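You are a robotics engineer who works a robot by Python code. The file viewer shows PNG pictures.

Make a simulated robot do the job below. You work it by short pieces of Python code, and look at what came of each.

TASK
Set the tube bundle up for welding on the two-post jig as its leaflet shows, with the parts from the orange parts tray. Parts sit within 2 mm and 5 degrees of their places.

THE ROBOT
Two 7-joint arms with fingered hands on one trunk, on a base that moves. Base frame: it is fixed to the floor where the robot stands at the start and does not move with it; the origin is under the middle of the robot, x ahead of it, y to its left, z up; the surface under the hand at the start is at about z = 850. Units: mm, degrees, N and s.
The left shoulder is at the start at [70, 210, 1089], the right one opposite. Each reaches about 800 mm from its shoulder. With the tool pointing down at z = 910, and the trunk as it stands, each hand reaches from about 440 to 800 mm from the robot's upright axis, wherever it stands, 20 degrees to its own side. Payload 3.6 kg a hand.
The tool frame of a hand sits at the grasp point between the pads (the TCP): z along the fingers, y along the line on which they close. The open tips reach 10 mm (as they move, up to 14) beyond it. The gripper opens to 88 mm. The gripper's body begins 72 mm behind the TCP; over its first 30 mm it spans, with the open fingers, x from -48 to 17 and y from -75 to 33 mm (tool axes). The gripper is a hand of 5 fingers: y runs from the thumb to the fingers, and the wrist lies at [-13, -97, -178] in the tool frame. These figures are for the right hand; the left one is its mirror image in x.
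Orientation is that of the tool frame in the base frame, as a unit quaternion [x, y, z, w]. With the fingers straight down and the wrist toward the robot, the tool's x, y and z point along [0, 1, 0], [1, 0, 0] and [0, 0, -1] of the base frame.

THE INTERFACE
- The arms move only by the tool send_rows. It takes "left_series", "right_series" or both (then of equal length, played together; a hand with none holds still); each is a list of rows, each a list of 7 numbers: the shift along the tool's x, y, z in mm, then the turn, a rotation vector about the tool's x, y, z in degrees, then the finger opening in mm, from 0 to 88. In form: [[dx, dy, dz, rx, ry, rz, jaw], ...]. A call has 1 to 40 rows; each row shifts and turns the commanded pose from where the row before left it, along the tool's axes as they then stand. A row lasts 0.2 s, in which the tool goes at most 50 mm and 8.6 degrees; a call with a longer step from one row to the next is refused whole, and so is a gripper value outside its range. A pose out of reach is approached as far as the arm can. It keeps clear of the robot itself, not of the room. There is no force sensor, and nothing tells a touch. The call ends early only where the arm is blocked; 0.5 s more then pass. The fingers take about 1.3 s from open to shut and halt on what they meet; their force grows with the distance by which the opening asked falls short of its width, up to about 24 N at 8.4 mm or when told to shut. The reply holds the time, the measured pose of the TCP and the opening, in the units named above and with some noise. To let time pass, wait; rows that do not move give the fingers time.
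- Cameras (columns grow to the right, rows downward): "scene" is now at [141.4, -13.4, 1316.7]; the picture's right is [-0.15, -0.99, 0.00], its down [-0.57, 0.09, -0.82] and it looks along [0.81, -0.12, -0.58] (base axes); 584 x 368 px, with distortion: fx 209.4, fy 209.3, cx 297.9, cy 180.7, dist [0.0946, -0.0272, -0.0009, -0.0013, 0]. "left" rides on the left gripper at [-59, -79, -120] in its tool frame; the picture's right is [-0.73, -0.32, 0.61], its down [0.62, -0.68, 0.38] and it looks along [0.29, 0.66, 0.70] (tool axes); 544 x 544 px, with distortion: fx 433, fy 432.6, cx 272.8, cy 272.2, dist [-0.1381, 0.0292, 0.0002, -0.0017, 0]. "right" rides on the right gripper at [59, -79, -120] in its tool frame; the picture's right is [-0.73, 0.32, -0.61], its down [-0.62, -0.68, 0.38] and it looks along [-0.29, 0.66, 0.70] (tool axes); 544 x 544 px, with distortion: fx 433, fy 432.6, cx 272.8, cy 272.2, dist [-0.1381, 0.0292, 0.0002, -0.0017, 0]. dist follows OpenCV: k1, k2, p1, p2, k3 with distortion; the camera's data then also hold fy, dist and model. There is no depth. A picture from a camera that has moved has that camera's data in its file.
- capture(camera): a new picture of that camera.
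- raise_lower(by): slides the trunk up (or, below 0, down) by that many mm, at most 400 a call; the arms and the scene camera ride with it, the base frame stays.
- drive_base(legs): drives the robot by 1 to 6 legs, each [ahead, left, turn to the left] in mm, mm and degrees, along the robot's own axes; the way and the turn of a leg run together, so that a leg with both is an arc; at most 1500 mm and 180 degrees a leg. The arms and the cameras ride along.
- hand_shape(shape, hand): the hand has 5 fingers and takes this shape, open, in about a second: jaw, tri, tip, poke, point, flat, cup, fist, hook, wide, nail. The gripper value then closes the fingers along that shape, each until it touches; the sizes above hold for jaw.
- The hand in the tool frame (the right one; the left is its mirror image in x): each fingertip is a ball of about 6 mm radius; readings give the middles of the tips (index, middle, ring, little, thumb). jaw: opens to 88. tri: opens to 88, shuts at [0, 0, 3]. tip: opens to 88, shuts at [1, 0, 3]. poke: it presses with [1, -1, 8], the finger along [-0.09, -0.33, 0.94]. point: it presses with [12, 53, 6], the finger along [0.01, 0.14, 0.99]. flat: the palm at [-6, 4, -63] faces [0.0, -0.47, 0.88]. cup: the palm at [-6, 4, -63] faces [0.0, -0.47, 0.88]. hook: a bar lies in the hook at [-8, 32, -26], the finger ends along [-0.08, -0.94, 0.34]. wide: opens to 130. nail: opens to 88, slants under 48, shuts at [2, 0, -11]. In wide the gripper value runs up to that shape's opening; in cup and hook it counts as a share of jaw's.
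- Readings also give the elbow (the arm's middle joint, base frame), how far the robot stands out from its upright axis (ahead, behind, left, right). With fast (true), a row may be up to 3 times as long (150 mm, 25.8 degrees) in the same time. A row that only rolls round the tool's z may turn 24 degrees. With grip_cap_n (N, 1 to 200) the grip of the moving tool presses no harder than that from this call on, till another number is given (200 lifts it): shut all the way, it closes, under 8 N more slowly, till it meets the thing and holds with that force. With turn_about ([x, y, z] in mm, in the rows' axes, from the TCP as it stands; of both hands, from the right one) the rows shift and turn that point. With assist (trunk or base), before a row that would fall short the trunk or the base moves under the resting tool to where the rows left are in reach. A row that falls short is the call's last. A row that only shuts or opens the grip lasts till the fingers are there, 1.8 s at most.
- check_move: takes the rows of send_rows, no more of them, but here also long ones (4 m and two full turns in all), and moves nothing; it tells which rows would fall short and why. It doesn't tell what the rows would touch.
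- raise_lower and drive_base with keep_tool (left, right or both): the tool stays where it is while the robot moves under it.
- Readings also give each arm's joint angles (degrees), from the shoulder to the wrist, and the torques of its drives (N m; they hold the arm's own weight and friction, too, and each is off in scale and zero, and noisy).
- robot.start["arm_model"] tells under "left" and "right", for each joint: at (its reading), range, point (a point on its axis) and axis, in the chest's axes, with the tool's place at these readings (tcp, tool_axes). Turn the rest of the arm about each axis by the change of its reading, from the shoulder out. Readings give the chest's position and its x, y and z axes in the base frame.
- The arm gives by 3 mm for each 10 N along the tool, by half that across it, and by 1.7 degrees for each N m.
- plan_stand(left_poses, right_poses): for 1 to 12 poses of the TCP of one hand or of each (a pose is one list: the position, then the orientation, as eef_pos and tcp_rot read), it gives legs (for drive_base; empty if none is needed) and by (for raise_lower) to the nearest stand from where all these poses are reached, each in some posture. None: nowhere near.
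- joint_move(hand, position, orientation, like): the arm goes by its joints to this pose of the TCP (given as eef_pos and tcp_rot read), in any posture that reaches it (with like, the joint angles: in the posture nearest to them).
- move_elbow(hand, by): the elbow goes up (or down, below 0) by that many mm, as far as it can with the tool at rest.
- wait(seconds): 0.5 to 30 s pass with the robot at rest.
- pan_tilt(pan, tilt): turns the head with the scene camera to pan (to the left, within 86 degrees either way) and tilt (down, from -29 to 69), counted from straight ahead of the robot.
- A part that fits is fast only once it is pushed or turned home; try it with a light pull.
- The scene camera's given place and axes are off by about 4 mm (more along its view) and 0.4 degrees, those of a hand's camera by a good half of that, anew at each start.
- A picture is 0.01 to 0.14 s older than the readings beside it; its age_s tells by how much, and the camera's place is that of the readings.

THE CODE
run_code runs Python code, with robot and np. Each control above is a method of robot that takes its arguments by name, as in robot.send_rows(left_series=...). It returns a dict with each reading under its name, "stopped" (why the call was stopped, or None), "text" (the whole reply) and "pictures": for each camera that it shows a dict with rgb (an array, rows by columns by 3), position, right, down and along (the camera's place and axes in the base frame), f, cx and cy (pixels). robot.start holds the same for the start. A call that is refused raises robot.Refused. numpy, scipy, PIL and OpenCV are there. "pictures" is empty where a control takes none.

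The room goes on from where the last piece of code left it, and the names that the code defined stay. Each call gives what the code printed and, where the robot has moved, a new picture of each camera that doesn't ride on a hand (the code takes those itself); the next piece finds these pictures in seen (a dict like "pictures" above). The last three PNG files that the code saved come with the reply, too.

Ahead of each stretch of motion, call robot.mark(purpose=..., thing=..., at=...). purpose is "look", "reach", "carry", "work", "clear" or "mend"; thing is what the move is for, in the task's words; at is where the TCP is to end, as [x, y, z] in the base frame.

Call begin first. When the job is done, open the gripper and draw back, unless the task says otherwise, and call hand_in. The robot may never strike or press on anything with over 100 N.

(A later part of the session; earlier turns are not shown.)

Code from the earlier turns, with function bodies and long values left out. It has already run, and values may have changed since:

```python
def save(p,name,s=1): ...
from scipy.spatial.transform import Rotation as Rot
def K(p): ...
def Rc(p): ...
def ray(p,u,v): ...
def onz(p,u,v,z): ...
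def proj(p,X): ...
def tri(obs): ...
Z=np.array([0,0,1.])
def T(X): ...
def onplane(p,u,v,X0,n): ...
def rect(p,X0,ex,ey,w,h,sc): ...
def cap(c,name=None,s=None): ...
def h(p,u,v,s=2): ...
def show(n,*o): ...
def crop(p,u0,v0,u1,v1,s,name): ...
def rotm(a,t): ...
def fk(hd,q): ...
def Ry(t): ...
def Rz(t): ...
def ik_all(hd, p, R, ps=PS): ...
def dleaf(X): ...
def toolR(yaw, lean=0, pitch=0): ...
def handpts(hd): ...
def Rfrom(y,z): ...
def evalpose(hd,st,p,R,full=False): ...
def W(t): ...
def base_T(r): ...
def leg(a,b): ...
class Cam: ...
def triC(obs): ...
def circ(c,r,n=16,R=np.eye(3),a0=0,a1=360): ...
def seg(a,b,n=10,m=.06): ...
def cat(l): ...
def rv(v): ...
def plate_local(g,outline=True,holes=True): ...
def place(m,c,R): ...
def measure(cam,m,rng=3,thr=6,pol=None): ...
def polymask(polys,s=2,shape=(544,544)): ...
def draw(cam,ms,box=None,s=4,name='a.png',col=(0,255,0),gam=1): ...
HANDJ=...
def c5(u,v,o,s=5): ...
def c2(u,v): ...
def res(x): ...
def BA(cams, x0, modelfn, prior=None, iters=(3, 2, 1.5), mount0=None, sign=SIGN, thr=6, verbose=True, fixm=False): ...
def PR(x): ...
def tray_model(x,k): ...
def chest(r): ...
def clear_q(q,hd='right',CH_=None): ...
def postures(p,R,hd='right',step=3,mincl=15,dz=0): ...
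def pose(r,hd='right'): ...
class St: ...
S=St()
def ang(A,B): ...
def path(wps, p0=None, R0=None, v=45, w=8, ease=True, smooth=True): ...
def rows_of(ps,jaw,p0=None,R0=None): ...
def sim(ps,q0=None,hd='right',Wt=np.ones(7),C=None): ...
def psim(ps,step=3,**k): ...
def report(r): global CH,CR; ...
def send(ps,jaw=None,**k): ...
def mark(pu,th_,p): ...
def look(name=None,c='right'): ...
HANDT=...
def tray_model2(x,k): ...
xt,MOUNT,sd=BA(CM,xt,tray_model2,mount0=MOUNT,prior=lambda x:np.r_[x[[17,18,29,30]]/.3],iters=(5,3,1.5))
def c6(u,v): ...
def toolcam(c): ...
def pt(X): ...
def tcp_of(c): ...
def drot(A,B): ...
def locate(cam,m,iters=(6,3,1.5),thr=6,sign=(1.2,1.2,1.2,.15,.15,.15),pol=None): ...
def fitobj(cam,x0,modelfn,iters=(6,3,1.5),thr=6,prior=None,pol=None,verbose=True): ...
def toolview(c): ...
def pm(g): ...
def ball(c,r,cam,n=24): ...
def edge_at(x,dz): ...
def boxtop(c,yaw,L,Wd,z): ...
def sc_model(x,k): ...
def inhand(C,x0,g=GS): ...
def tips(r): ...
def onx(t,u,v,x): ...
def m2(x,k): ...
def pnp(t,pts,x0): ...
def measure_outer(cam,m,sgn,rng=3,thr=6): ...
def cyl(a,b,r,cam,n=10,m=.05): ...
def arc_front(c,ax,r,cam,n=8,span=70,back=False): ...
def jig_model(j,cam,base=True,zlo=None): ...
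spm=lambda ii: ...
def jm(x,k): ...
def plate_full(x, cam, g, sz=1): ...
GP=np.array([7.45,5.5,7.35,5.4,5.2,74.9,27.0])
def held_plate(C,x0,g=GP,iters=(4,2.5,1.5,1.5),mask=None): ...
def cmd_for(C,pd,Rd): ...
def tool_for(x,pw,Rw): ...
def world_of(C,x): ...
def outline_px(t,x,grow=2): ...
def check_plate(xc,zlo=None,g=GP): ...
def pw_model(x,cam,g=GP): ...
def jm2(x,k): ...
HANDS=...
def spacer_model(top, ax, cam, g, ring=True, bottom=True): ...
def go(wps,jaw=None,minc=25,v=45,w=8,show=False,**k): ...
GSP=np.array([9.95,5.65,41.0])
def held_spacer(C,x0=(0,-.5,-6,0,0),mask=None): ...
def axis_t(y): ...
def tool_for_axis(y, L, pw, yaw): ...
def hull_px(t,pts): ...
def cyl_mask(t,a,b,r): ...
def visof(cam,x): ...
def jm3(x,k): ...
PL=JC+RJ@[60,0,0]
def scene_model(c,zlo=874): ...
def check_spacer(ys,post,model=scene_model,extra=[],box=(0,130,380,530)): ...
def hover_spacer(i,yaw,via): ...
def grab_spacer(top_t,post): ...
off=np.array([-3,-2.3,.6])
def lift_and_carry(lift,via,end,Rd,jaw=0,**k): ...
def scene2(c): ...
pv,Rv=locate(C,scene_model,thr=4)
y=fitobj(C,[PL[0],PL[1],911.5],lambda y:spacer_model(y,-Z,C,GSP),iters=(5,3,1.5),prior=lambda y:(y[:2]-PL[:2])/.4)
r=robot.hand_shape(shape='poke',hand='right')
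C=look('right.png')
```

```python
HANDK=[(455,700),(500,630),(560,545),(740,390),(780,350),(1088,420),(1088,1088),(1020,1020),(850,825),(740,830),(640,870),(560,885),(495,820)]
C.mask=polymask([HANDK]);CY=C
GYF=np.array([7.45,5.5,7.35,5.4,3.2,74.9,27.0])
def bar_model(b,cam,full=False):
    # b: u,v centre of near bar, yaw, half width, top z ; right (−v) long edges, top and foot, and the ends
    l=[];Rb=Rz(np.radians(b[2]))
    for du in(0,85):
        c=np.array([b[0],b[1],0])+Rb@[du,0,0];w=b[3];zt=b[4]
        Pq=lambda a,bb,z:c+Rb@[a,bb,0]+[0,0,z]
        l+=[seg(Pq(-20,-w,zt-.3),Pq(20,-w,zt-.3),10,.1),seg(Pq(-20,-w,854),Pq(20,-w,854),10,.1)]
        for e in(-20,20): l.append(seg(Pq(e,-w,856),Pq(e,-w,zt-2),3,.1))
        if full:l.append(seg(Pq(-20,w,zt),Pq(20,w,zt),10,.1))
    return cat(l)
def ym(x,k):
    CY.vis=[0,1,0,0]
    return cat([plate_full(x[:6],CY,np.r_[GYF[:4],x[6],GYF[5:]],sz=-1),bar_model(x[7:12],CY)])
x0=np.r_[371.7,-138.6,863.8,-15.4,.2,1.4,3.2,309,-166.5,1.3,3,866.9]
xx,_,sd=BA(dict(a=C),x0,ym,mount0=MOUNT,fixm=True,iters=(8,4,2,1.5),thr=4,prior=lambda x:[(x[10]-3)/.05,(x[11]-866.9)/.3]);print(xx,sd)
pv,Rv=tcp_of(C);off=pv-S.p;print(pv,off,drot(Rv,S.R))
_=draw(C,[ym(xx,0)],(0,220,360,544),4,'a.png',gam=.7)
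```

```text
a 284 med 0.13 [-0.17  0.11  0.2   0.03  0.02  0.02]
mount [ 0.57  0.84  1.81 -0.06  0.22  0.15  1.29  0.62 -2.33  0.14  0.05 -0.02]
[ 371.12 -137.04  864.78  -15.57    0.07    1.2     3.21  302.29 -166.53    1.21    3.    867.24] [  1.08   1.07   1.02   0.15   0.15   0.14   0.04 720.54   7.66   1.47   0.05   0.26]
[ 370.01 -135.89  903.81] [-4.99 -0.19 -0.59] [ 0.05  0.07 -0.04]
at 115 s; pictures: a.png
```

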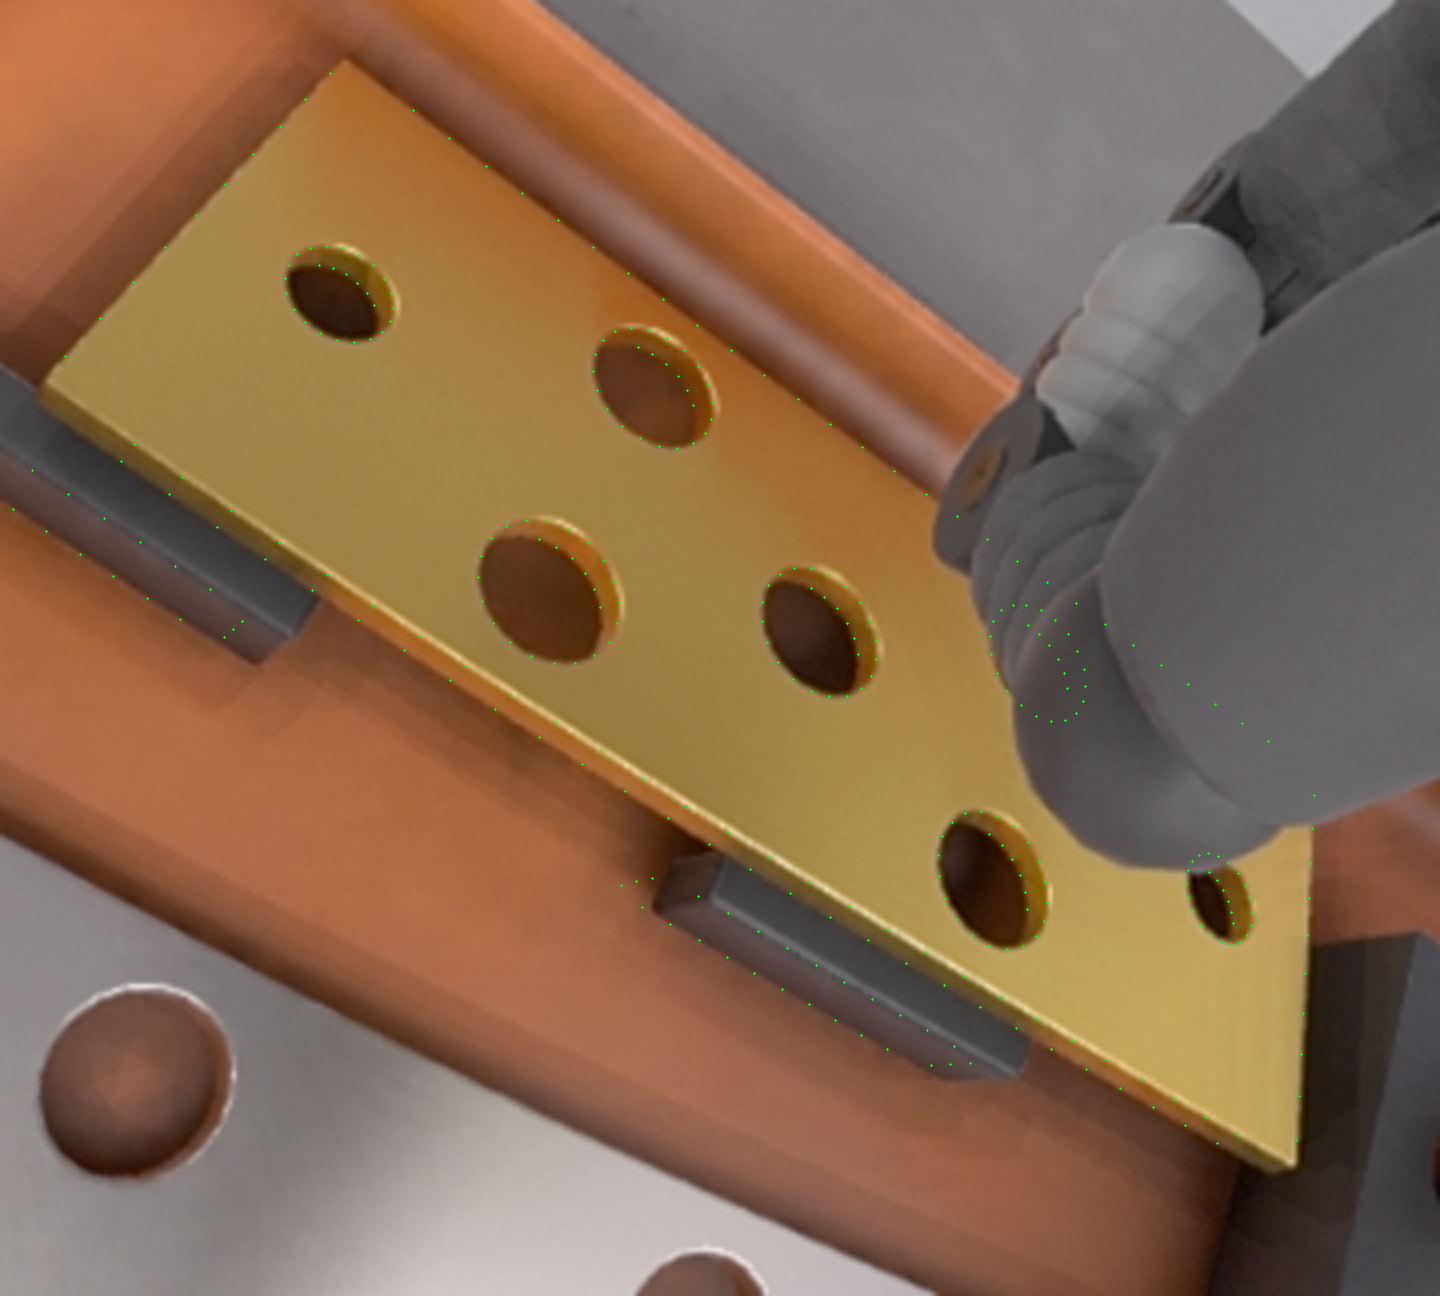

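```python
oY=(0,220)
bp=[C.onz(*c5(u,v,oY,4),867.2) for u,v in[(293,632),(5,445),(712,897),(1020,1070)]];print(np.array(bp),C.onz(*c5(257,665,oY,4),854.6),C.onz(*c5(652,912,oY,4),854.6))
xY=xx[:6].copy();Rg=toolR(90)
tip=np.array([1.4,4.5,4.2]);hole=xY[:3]+PR(xY)@[0,0,-1.5]
r=go([(hole+[0,1.5,13]-Rg@tip-off,Rg)],88,v=14);print(r['right_fingertips'])
def check_Y(xY,mask=None,g=GYF):
    C=look();C.mask=polymask([HANDK] if mask is None else mask);t=toolview(C);t.vis=[0,1,0,0]
    pv,Rv=tcp_of(C);pv=S.p+off;Rv=S.R
    Rw=PR(xY)@rotm([1,0,0],np.pi)@rotm([0,0,1],np.pi)  # z down, x toward -u
    Rt_=Rv.T@Rw;zz=np.arctan2(Rt_[1,0],Rt_[0,0]);x0=np.r_[Rv.T@(xY[:3]-pv),np.degrees(Rot.from_matrix(Rz(-zz)@Rt_).as_rotvec())[:2],np.degrees(zz)]
    x=fitobj(t,x0,lambda y:plate_full(y,t,g),iters=(10,6,3,1.5),thr=5)
    _=draw(t,[plate_full(x,t,g),ball(S.r['right_fingertips'][0],6,t)],(0,130,424,544),3,'a.png',gam=.8);return C,x
C,x=check_Y(xY)
```

```text
[[ 326.28 -168.3   867.2 ]
 [ 297.55 -169.26  867.2 ]
 [ 372.59 -167.56  867.2 ]
 [ 411.52 -166.11  867.2 ]] [ 326.49 -168.87  854.6 ] [ 372.36 -168.15  854.6 ]
t 116.3 stop None tcp [ 375.08 -142.92  880.4 ] d [-2.44 -2.66 -0.73] dR [0. 0. 0.] open 0.2
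 q [65.4, 34.3, -102.9, 56.0, 127.2, -30.4, -63.6] elb [ 232.03 -428.33 1223.3 ] cl [ 60. 146.] chest [-223.15 -287.24 1339.3 ] tq [17.13, 0.87, 2.73, 1.21, 0.22, 0.28, 0.08]
["right joints allow a turn about the tool's z of: [10.0, -30.0]"]
[[2.4, 0.2, 3.8], [-7.7, -2.6, -40.5], [-20.9, -6.4, -45.8], [-30.7, -7.1, -52.3], [5.0, -2.7, -35.1]]
fit n 203 / 334 med 0.13 x [ 1.77  4.14 15.93 15.51 -0.1  -1.18] sd [0.02 0.05 0.07 0.06 0.07 0.05]
at 116 s; pictures: scene, a.png
```

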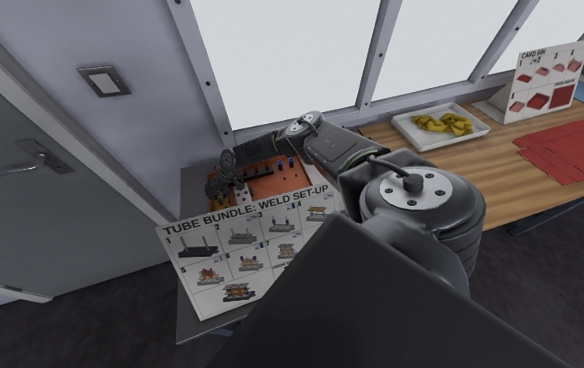

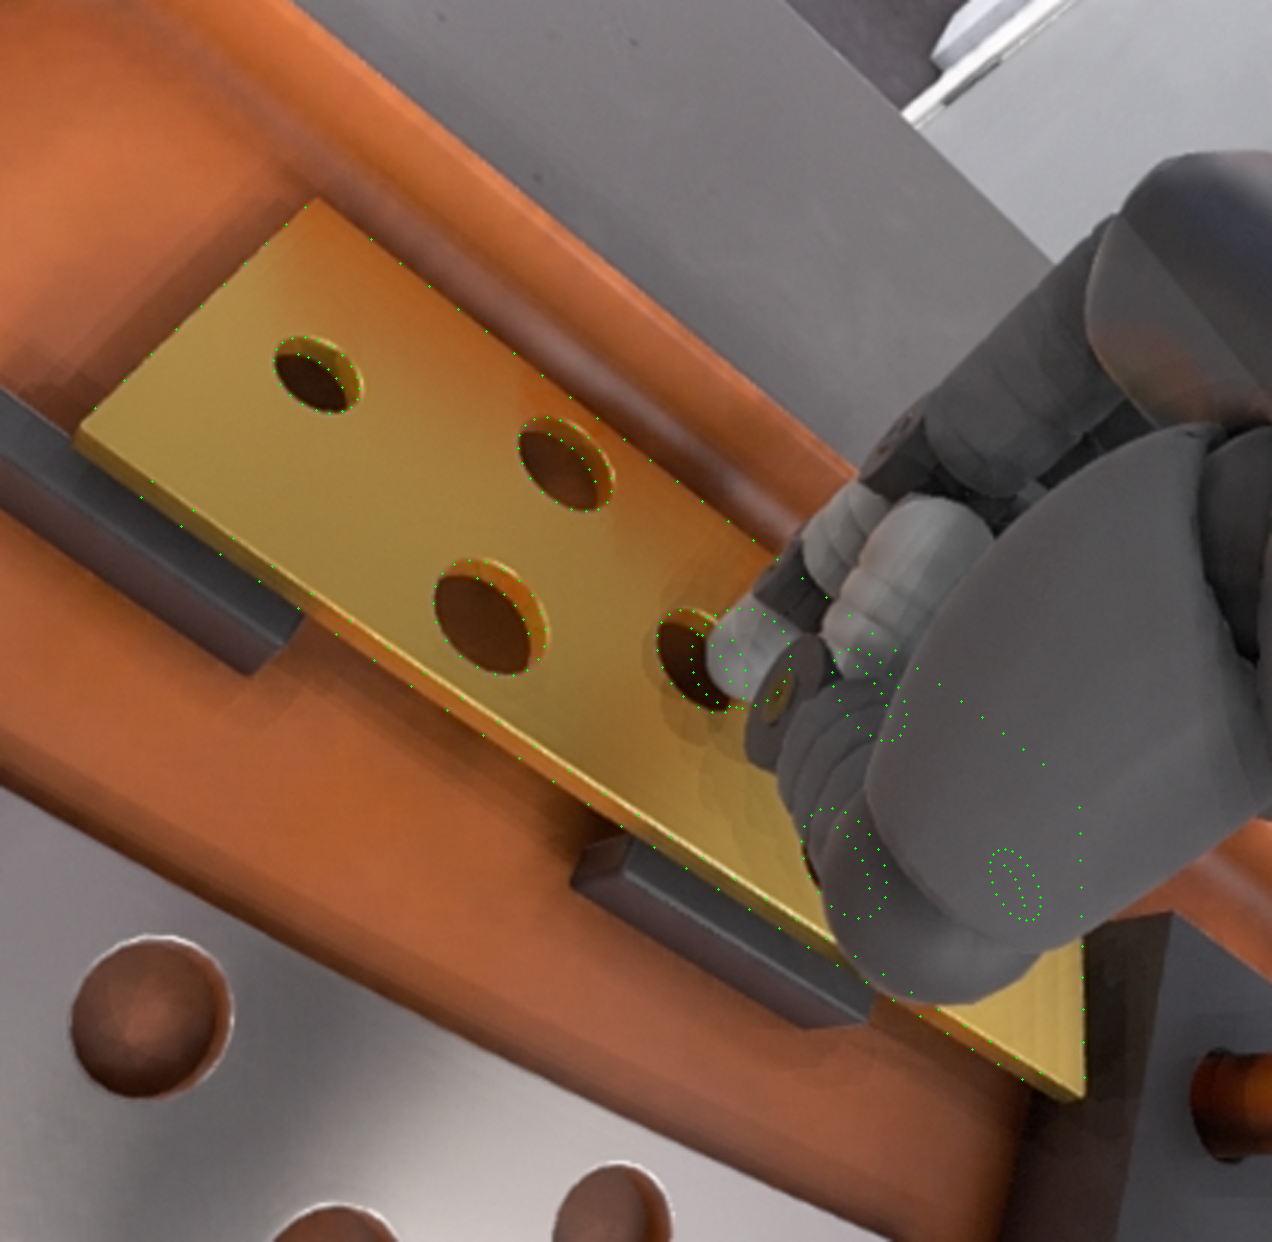

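```python
mark('work','yellow baffle',(356,-166,872))
p0=S.p+S.R@np.array([-.2,2.6,14.0])
ps=path([(p0+[0,1,5],None),(p0,None)],v=5)
ps+=path([(p0+[-7,-10,1.0],None),(p0+[-13,-19,3.2],None)],*ps[-1],v=4)
r=send(ps,88);print(r['right_fingertips'][0])
HANDK=[(465,700),(490,640),(560,560),(740,390),(780,350),(1088,420),(1088,1088),(1020,1020),(850,825),(740,870),(660,935),(560,920),(495,800)]
t_=np.array([2,3,2.5,19,0,-1.2])
def fit_tool(x0,g=GYF,mask=None,iters=(10,6,3,1.5)):
    C=look();t=toolview(C);t.mask=polymask([HANDK] if mask is None else mask);t.vis=[0,1,0,0];C.mask=t.mask
    best=None
    for dz in (0,-5,5):
      for dr in (0,-6,6):
        x=fitobj(t,np.array(x0)+[0,0,0,dr,0,dz],lambda y:plate_full(y,t,g),iters=iters,thr=5,verbose=False)
        m=plate_full(x,t,g);a,n,ok=measure(t,m,1.5,5);e=((t.proj(m[0])-a)*n).sum(1);sc=(ok&(np.abs(e)<.7)).sum()
        if best is None or sc>best[0]:best=(sc,x)
    sc,x=best;print('score',sc,x)
    _=draw(t,[plate_full(x,t,g)],(0,130,424,544),3,'a.png',gam=.8);return C,x
C,x=fit_tool(t_)
```

```text
t 119.2 stop None tcp [ 362.24 -159.3   870.1 ] d [-2.48 -2.64 -0.23] dR [ 0.1 -0.1  0. ] open 0.2
 q [64.0, 37.7, -103.2, 61.1, 125.1, -27.6, -62.3] elb [ 224.41 -448.75 1219.4 ] cl [ 55. 139.] chest [-223.16 -287.1  1339.3 ] tq [15.71, 2.08, 2.77, 0.72, 0.08, 0.11, 0.1]
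["right joints allow a turn about the tool's z of: [10.0, -30.0]"]
[1.7, -0.3, 3.0]
score 149 [-0.02  3.82  2.33 23.42 -0.16 -1.18]
at 119 s; pictures: scene, a.png
```

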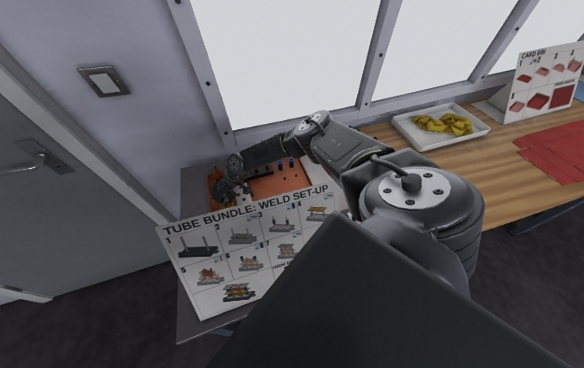

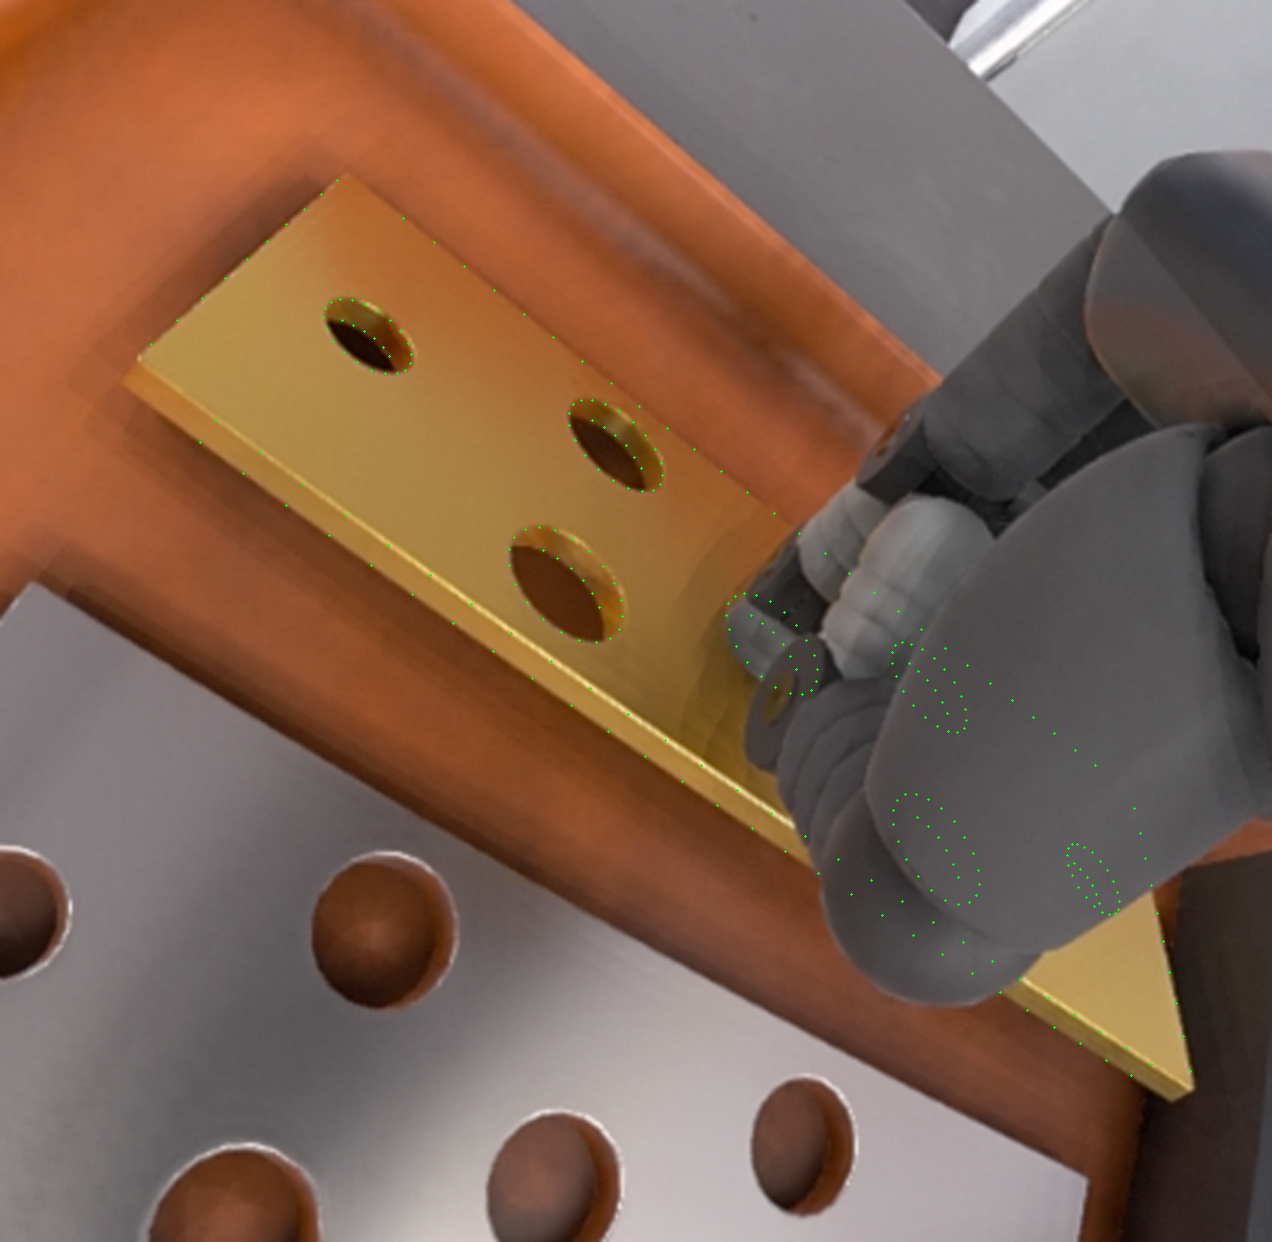

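```python
CY.vis=[0,1,0,0]
xA2=fitobj(CY,[367,-220,860,3.2],lambda y:plate_full(np.r_[y[:3],0,0,y[3]],CY,GP,sz=-1),iters=(10,6,3,1.5),prior=lambda y:[(y[2]-859.9)/.3])
def locA(C,mask):
    m0=C.mask;C.mask=mask;C.vis=[0,1,0,0];o=locate(C,plate_full(np.r_[xA2[:3],0,0,xA2[3]],C,GP,sz=-1),iters=(10,6,3,1.5),sign=(2,2,2,.15,.15,.15));C.mask=m0;return o
pv,Rv=locA(C,polymask([HANDK]));print('Y centre',pv+Rv@(x[:3]+PR(x)@[0,0,1.5]))
r=send(path([(S.p+[-4,-9.5,2.5],None)],v=1.6),88);print(r['right_fingertips'][0])
C,x=fit_tool([0,3,2,3,0,-1.2])
pv,Rv=locA(C,polymask([HANDK,outline_px(toolview(C),x)]));print('Y centre',pv+Rv@(x[:3]+PR(x)@[0,0,1.5]))
```

```text
fit n 68 / 334 med 0.12 x [ 366.39 -217.78  859.53    3.35] sd [0.06 0.03 0.21 0.04]
locate n 143 med 0.1 d [-0.45 -1.16  0.19  0.04  0.    0.14] | tcp [ 359.69 -157.68  870.69] off [-5.03 -1.03  0.36] [ 0.12  0.11 -0.08]
Y centre [ 359.73 -154.45  866.99]
t 121.2 stop None tcp [ 359.15 -168.35  873.5 ] d [-1.57 -2.2   0.67] dR [0. 0. 0.] open 0.2
 q [64.5, 40.0, -103.8, 64.4, 124.1, -26.8, -61.2] elb [ 226.4  -460.79 1223.7 ] cl [ 58. 134.] chest [-223.15 -287.24 1339.3 ] tq [15.75, 1.78, 2.92, 1.19, 0.14, 0.22, 0.11]
["right joints allow a turn about the tool's z of: [10.0, -40.0]"]
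[2.0, -2.4, 2.1]
score 177 [-0.06  1.16  2.    0.26  0.01 -3.53]
locate n 123 med 0.17 d [-0.21 -0.86 -1.4   0.08  0.05  0.1 ] | tcp [ 356.03 -167.59  873.83] off [-4.69 -1.43  1.  ] [ 0.25  0.08 -0.05]
Y centre [ 356.09 -166.42  870.33]
at 121 s; pictures: scene, a.png
```

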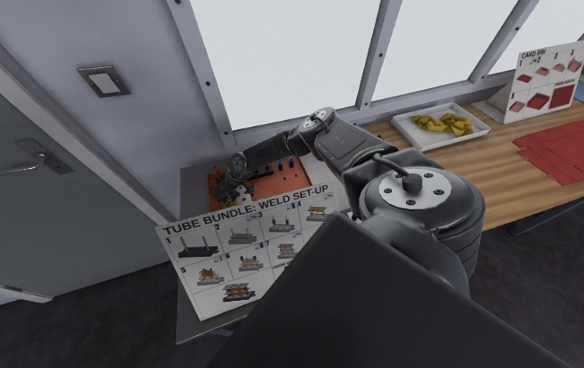

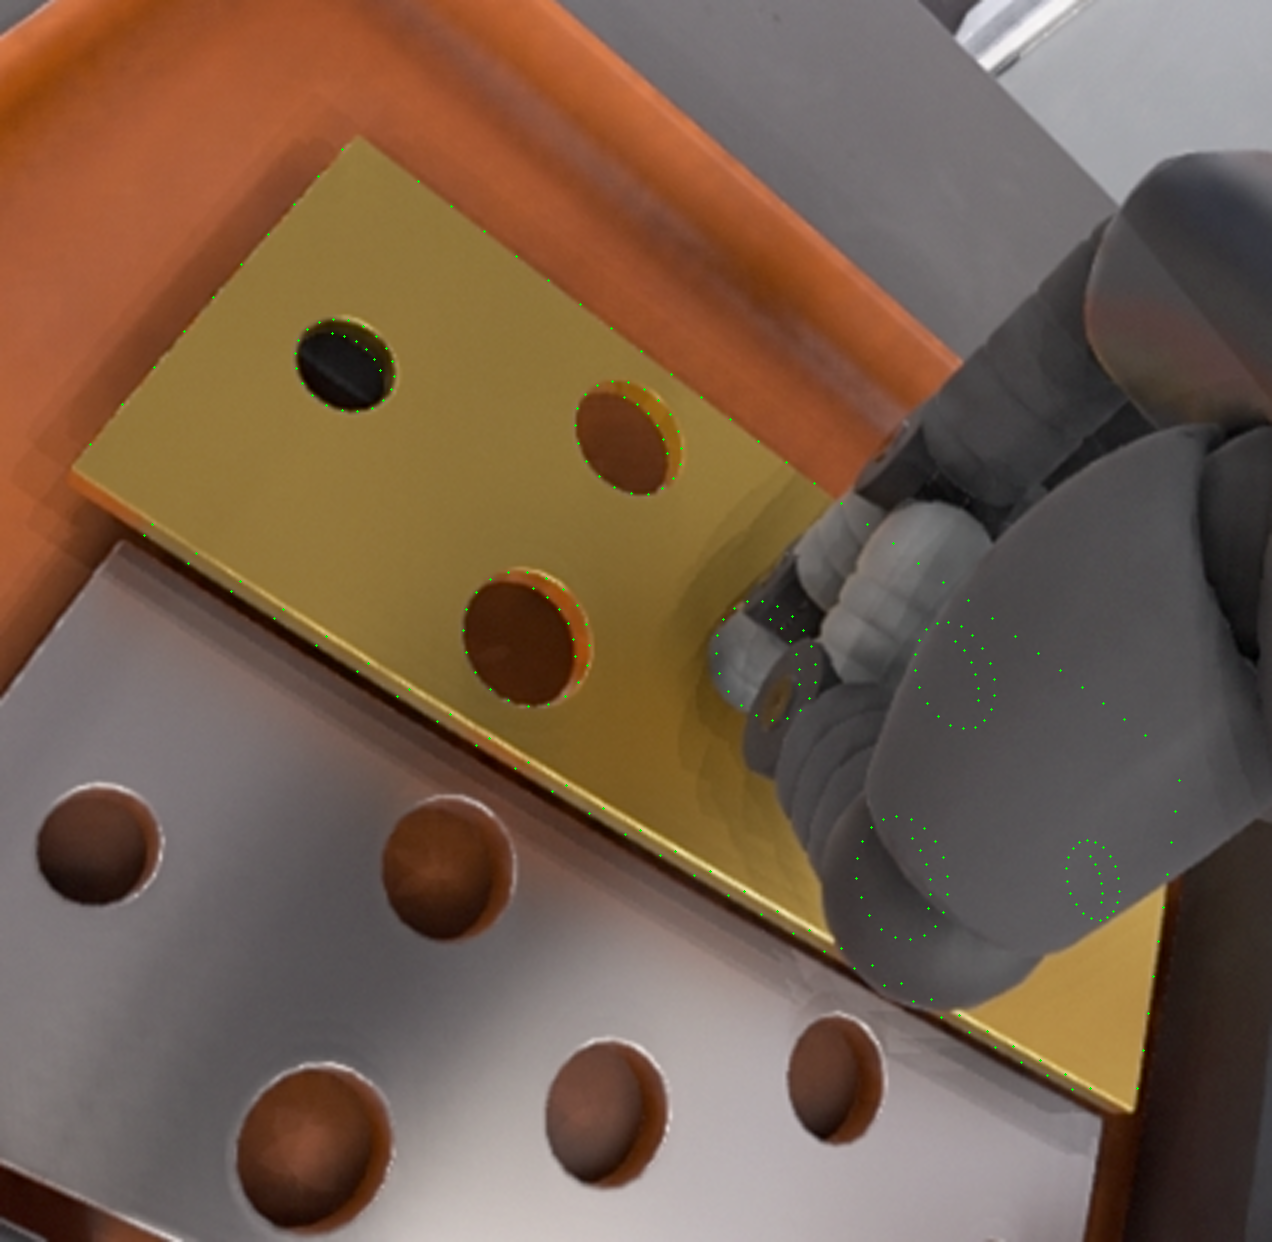

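```python
t=toolview(C);zb=x[2]+3.0
e1=t.onz(*c5(306,346,(0,130),3),zb);e2=t.onz(*c5(372,402,(0,130),3),zb);print(e1,e2)
dirb=np.array([np.cos(np.radians(-1.2)),np.sin(np.radians(-1.2))]);nb=np.array([-dirb[1],dirb[0]])
print('CoG left of the bar right edge',(x[:2]-(e1[:2]+e2[:2])/2)@nb)
_=draw(t,[],(85,220,150,285),14,'a.png',gam=.5)
```

```text
[64.33 -1.86  5.  ] [55.04 -2.26  5.  ]
CoG left of the bar right edge 1.9672036409507432
at 121 s; pictures: a.png
```

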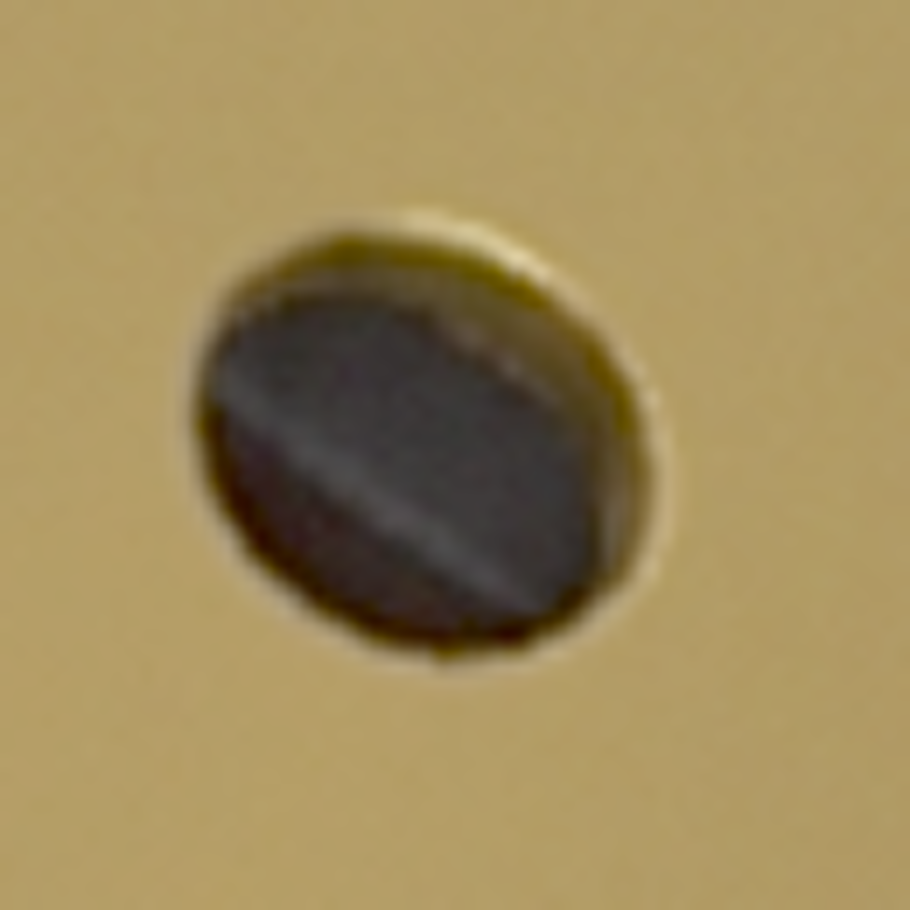

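```python
mark('reach','yellow baffle',(356,-166,871))
Rg=toolR(93.5)
ps=path([(S.p+[0,1.8,1.5],None),(S.p+[0,3,7],None)],v=3)+path([(S.p+[0,1.2,26],Rg)],S.p+[0,3,7],S.R,v=12)
r=send(ps,88)
r=robot.hand_shape(shape='tri',hand='right');report(r);S.jaw=88
C,x=fit_tool([0,0,28,0,0,0],mask=[HANDJ]);print(tips(r))
```

```text
t 123.0 stop None tcp [ 358.95 -167.66  898.7 ] d [-1.77 -2.7  -0.13] dR [ 0.   0.1 -0. ] open 0.2
 q [69.0, 41.7, -106.1, 67.9, 125.2, -29.6, -62.1] elb [ 236.65 -462.93 1239.5 ] cl [ 74. 125.] chest [-224.08 -287.11 1337.4 ] tq [16.39, 1.67, 3.33, 1.19, 0.26, 0.22, 0.02]
["right joints allow a turn about the tool's z of: [10.0, -50.0]"]
t 123.9 stop None tcp [ 358.99 -168.08  898.8 ] d [-1.73 -3.13 -0.03] dR [0.  0.1 0.1] open 79.7
 q [69.0, 41.8, -106.0, 67.9, 125.2, -29.7, -62.1] elb [ 236.65 -462.93 1239.5 ] cl [ 74. 125.] chest [-224.01 -287.03 1337.4 ] tq [16.12, 0.9, 3.18, 1.27, 0.23, 0.24, 0.04]
score 216 [ 0.25  0.46 27.66  0.3   0.05  0.04]
[[6.4, 49.0, 3.0], [-8.0, 43.9, 3.9], [-0.3, -47.2, 2.2]]
at 124 s; pictures: scene, a.png
```

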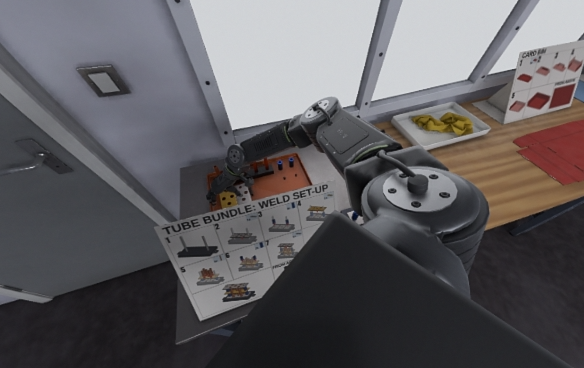

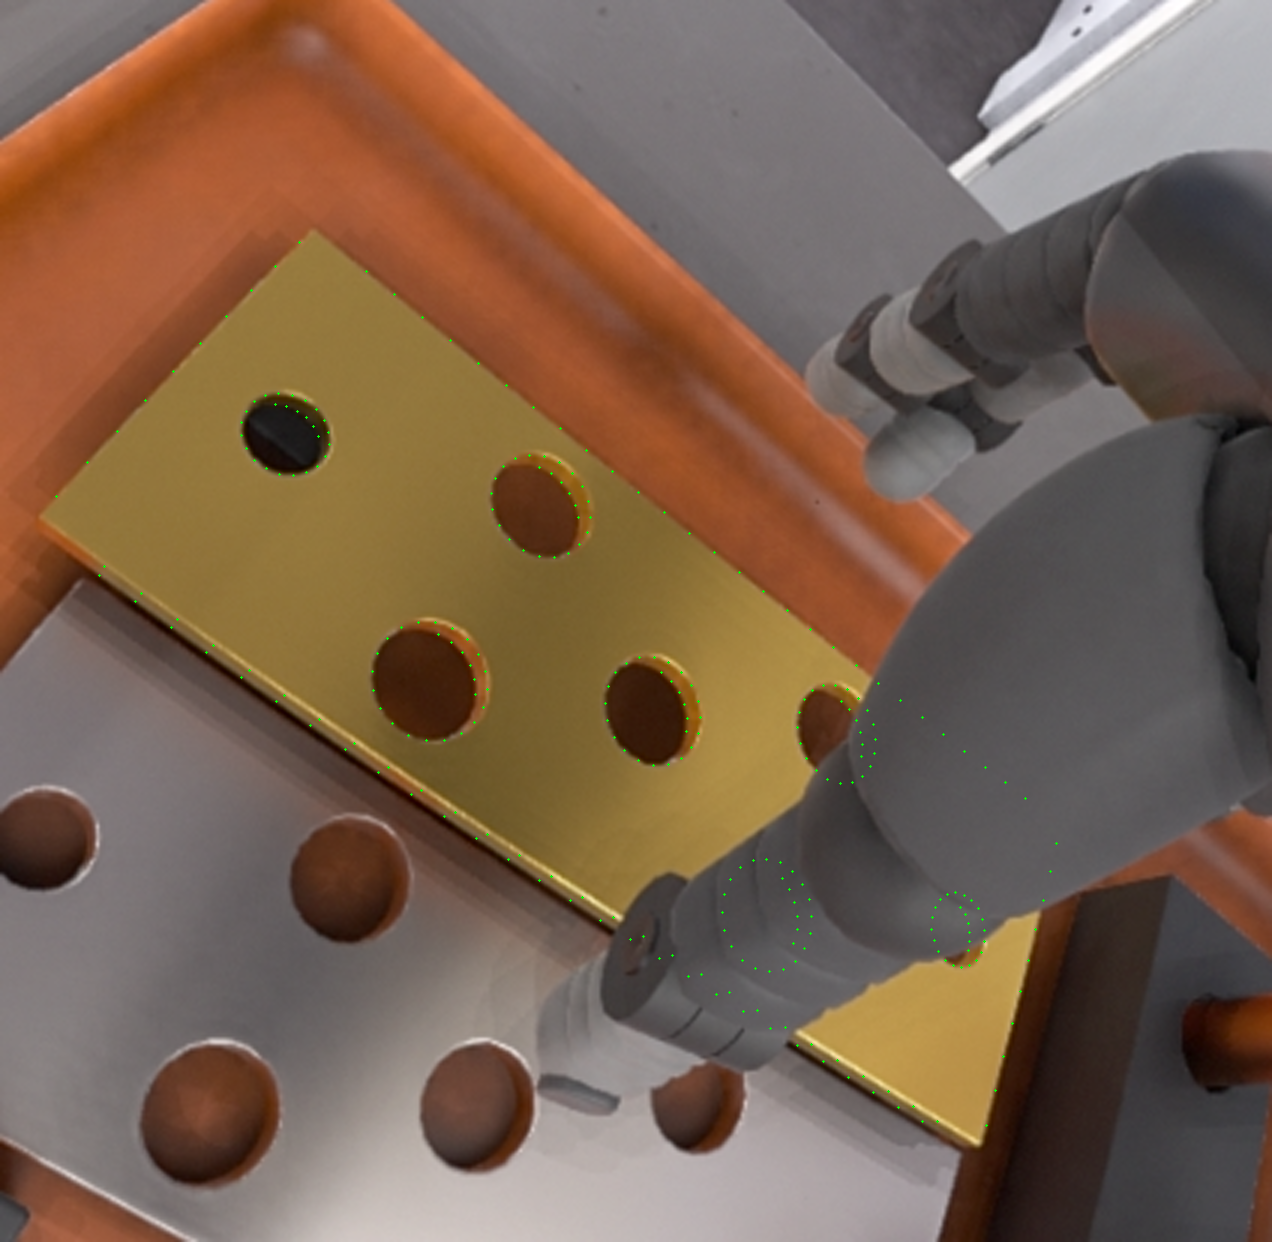

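```python
tg=S.p+S.R@(x[:3]-[0,0.2,-1.3])
ps=path([(tg+[0,0,16],None)],v=6);ps+=[ps[-1]]+path([(tg,None)],*ps[-1],v=6)
r=send(ps,[72,62]+[62]*(len(ps)-2));print(tips(r))
C,x=fit_tool([0,0.2,-1.3,0,0,0],mask=[HANDT])
```

```text
t 126.7 stop None tcp [ 359.4  -167.12  870.5 ] d [-1.05 -2.41  0.63] dR [0.  0.1 0.1] open 61.0
 q [63.8, 38.9, -102.3, 61.7, 126.7, -30.3, -67.2] elb [ 224.6  -451.93 1220.  ] cl [ 55. 140.] chest [-224.01 -287.03 1337.4 ] tq [15.27, 0.96, 3.32, 0.85, 0.21, 0.27, 0.02]
["right joints allow a turn about the tool's z of: [20.0, -30.0]"]
[[6.9, 37.2, 3.3], [-6.8, 37.4, 3.7], [0.1, -37.3, 2.2]]
score 194 [-0.05 -0.05 -0.8   0.28 -0.03  0.08]
at 127 s; pictures: scene, a.png
```

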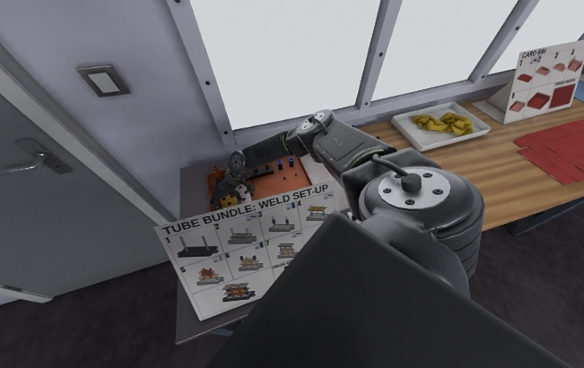

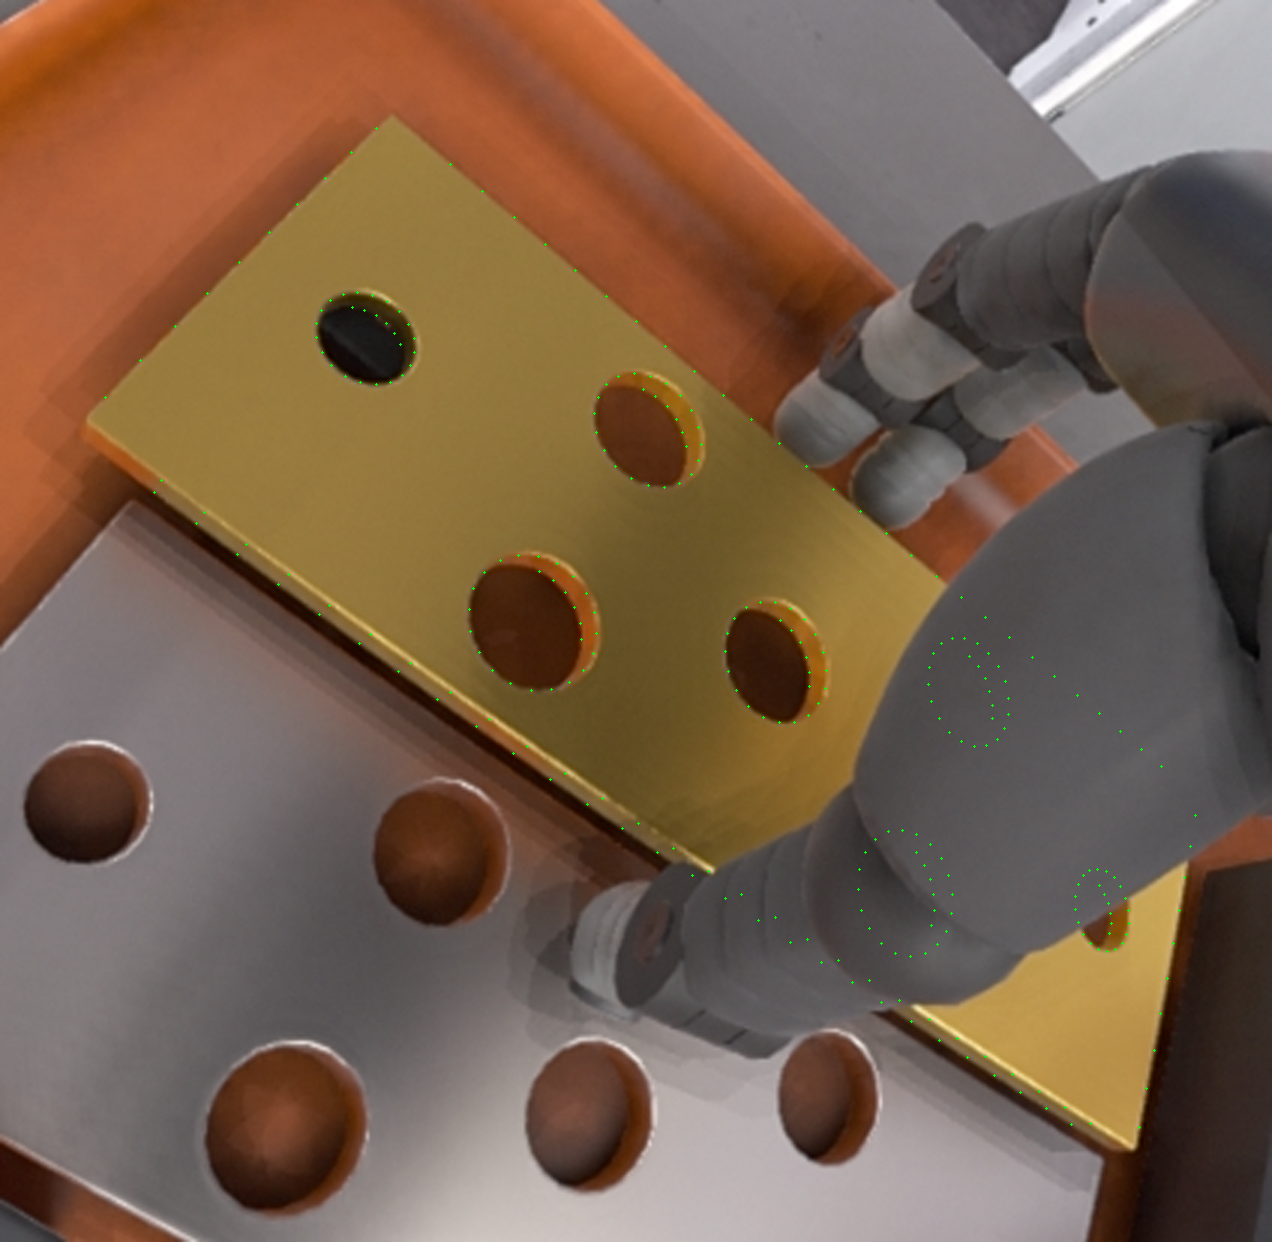

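```python
import inspect
r=send([(S.p,S.R)],0,grip_cap_n=7)
print(tips(r))
r=send([(S.p,S.R)],0,grip_cap_n=12)
print(tips(r))
C=look('b.png');xg,t=held_plate(C,x,GYF);print(xg)
_=draw(t,[plate_full(xg,t,GYF)],(0,130,424,544),3,'a.png',gam=.8)
```

```text
t 128.1 stop None tcp [ 358.59 -166.69  870.  ] d [-1.87 -1.98  0.13] dR [ 0.   0.1 -0. ] open 48.7
 q [63.7, 38.9, -102.3, 61.7, 126.6, -30.2, -67.2] elb [ 224.6  -451.93 1220.  ] cl [ 54. 140.] chest [-223.81 -286.94 1337.3 ] tq [15.82, 0.9, 3.42, 0.89, 0.34, 0.26, 0.05]
["right joints allow a turn about the tool's z of: [20.0, -30.0]"]
[[6.7, 30.9, 4.0], [-7.3, 30.8, 2.4], [0.8, -30.7, 2.3]]
t 129.0 stop None tcp [ 358.42 -166.42  870.  ] d [-2.03 -1.71  0.13] dR [0.  0.1 0.1] open 38.8
 q [63.8, 38.9, -102.3, 61.7, 126.6, -30.2, -67.1] elb [ 224.6  -451.93 1220.  ] cl [ 55. 140.] chest [-223.82 -286.8  1337.4 ] tq [17.13, 1.27, 3.1, 1.15, 0.24, 0.29, 0.08]
["right joints allow a turn about the tool's z of: [20.0, -30.0]"]
[[6.7, 26.8, 2.5], [-6.8, 21.5, 1.4], [0.5, -27.6, 3.2]]
fit n 50 / 334 med 0.21 x [ 0.58 -1.68 -2.41 -3.47  0.72 -0.19] sd [0.05 0.13 0.26 0.29 0.36 0.15]
[ 0.58 -1.68 -2.41 -3.47  0.72 -0.19]
at 129 s; pictures: scene, b.png, a.png
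```

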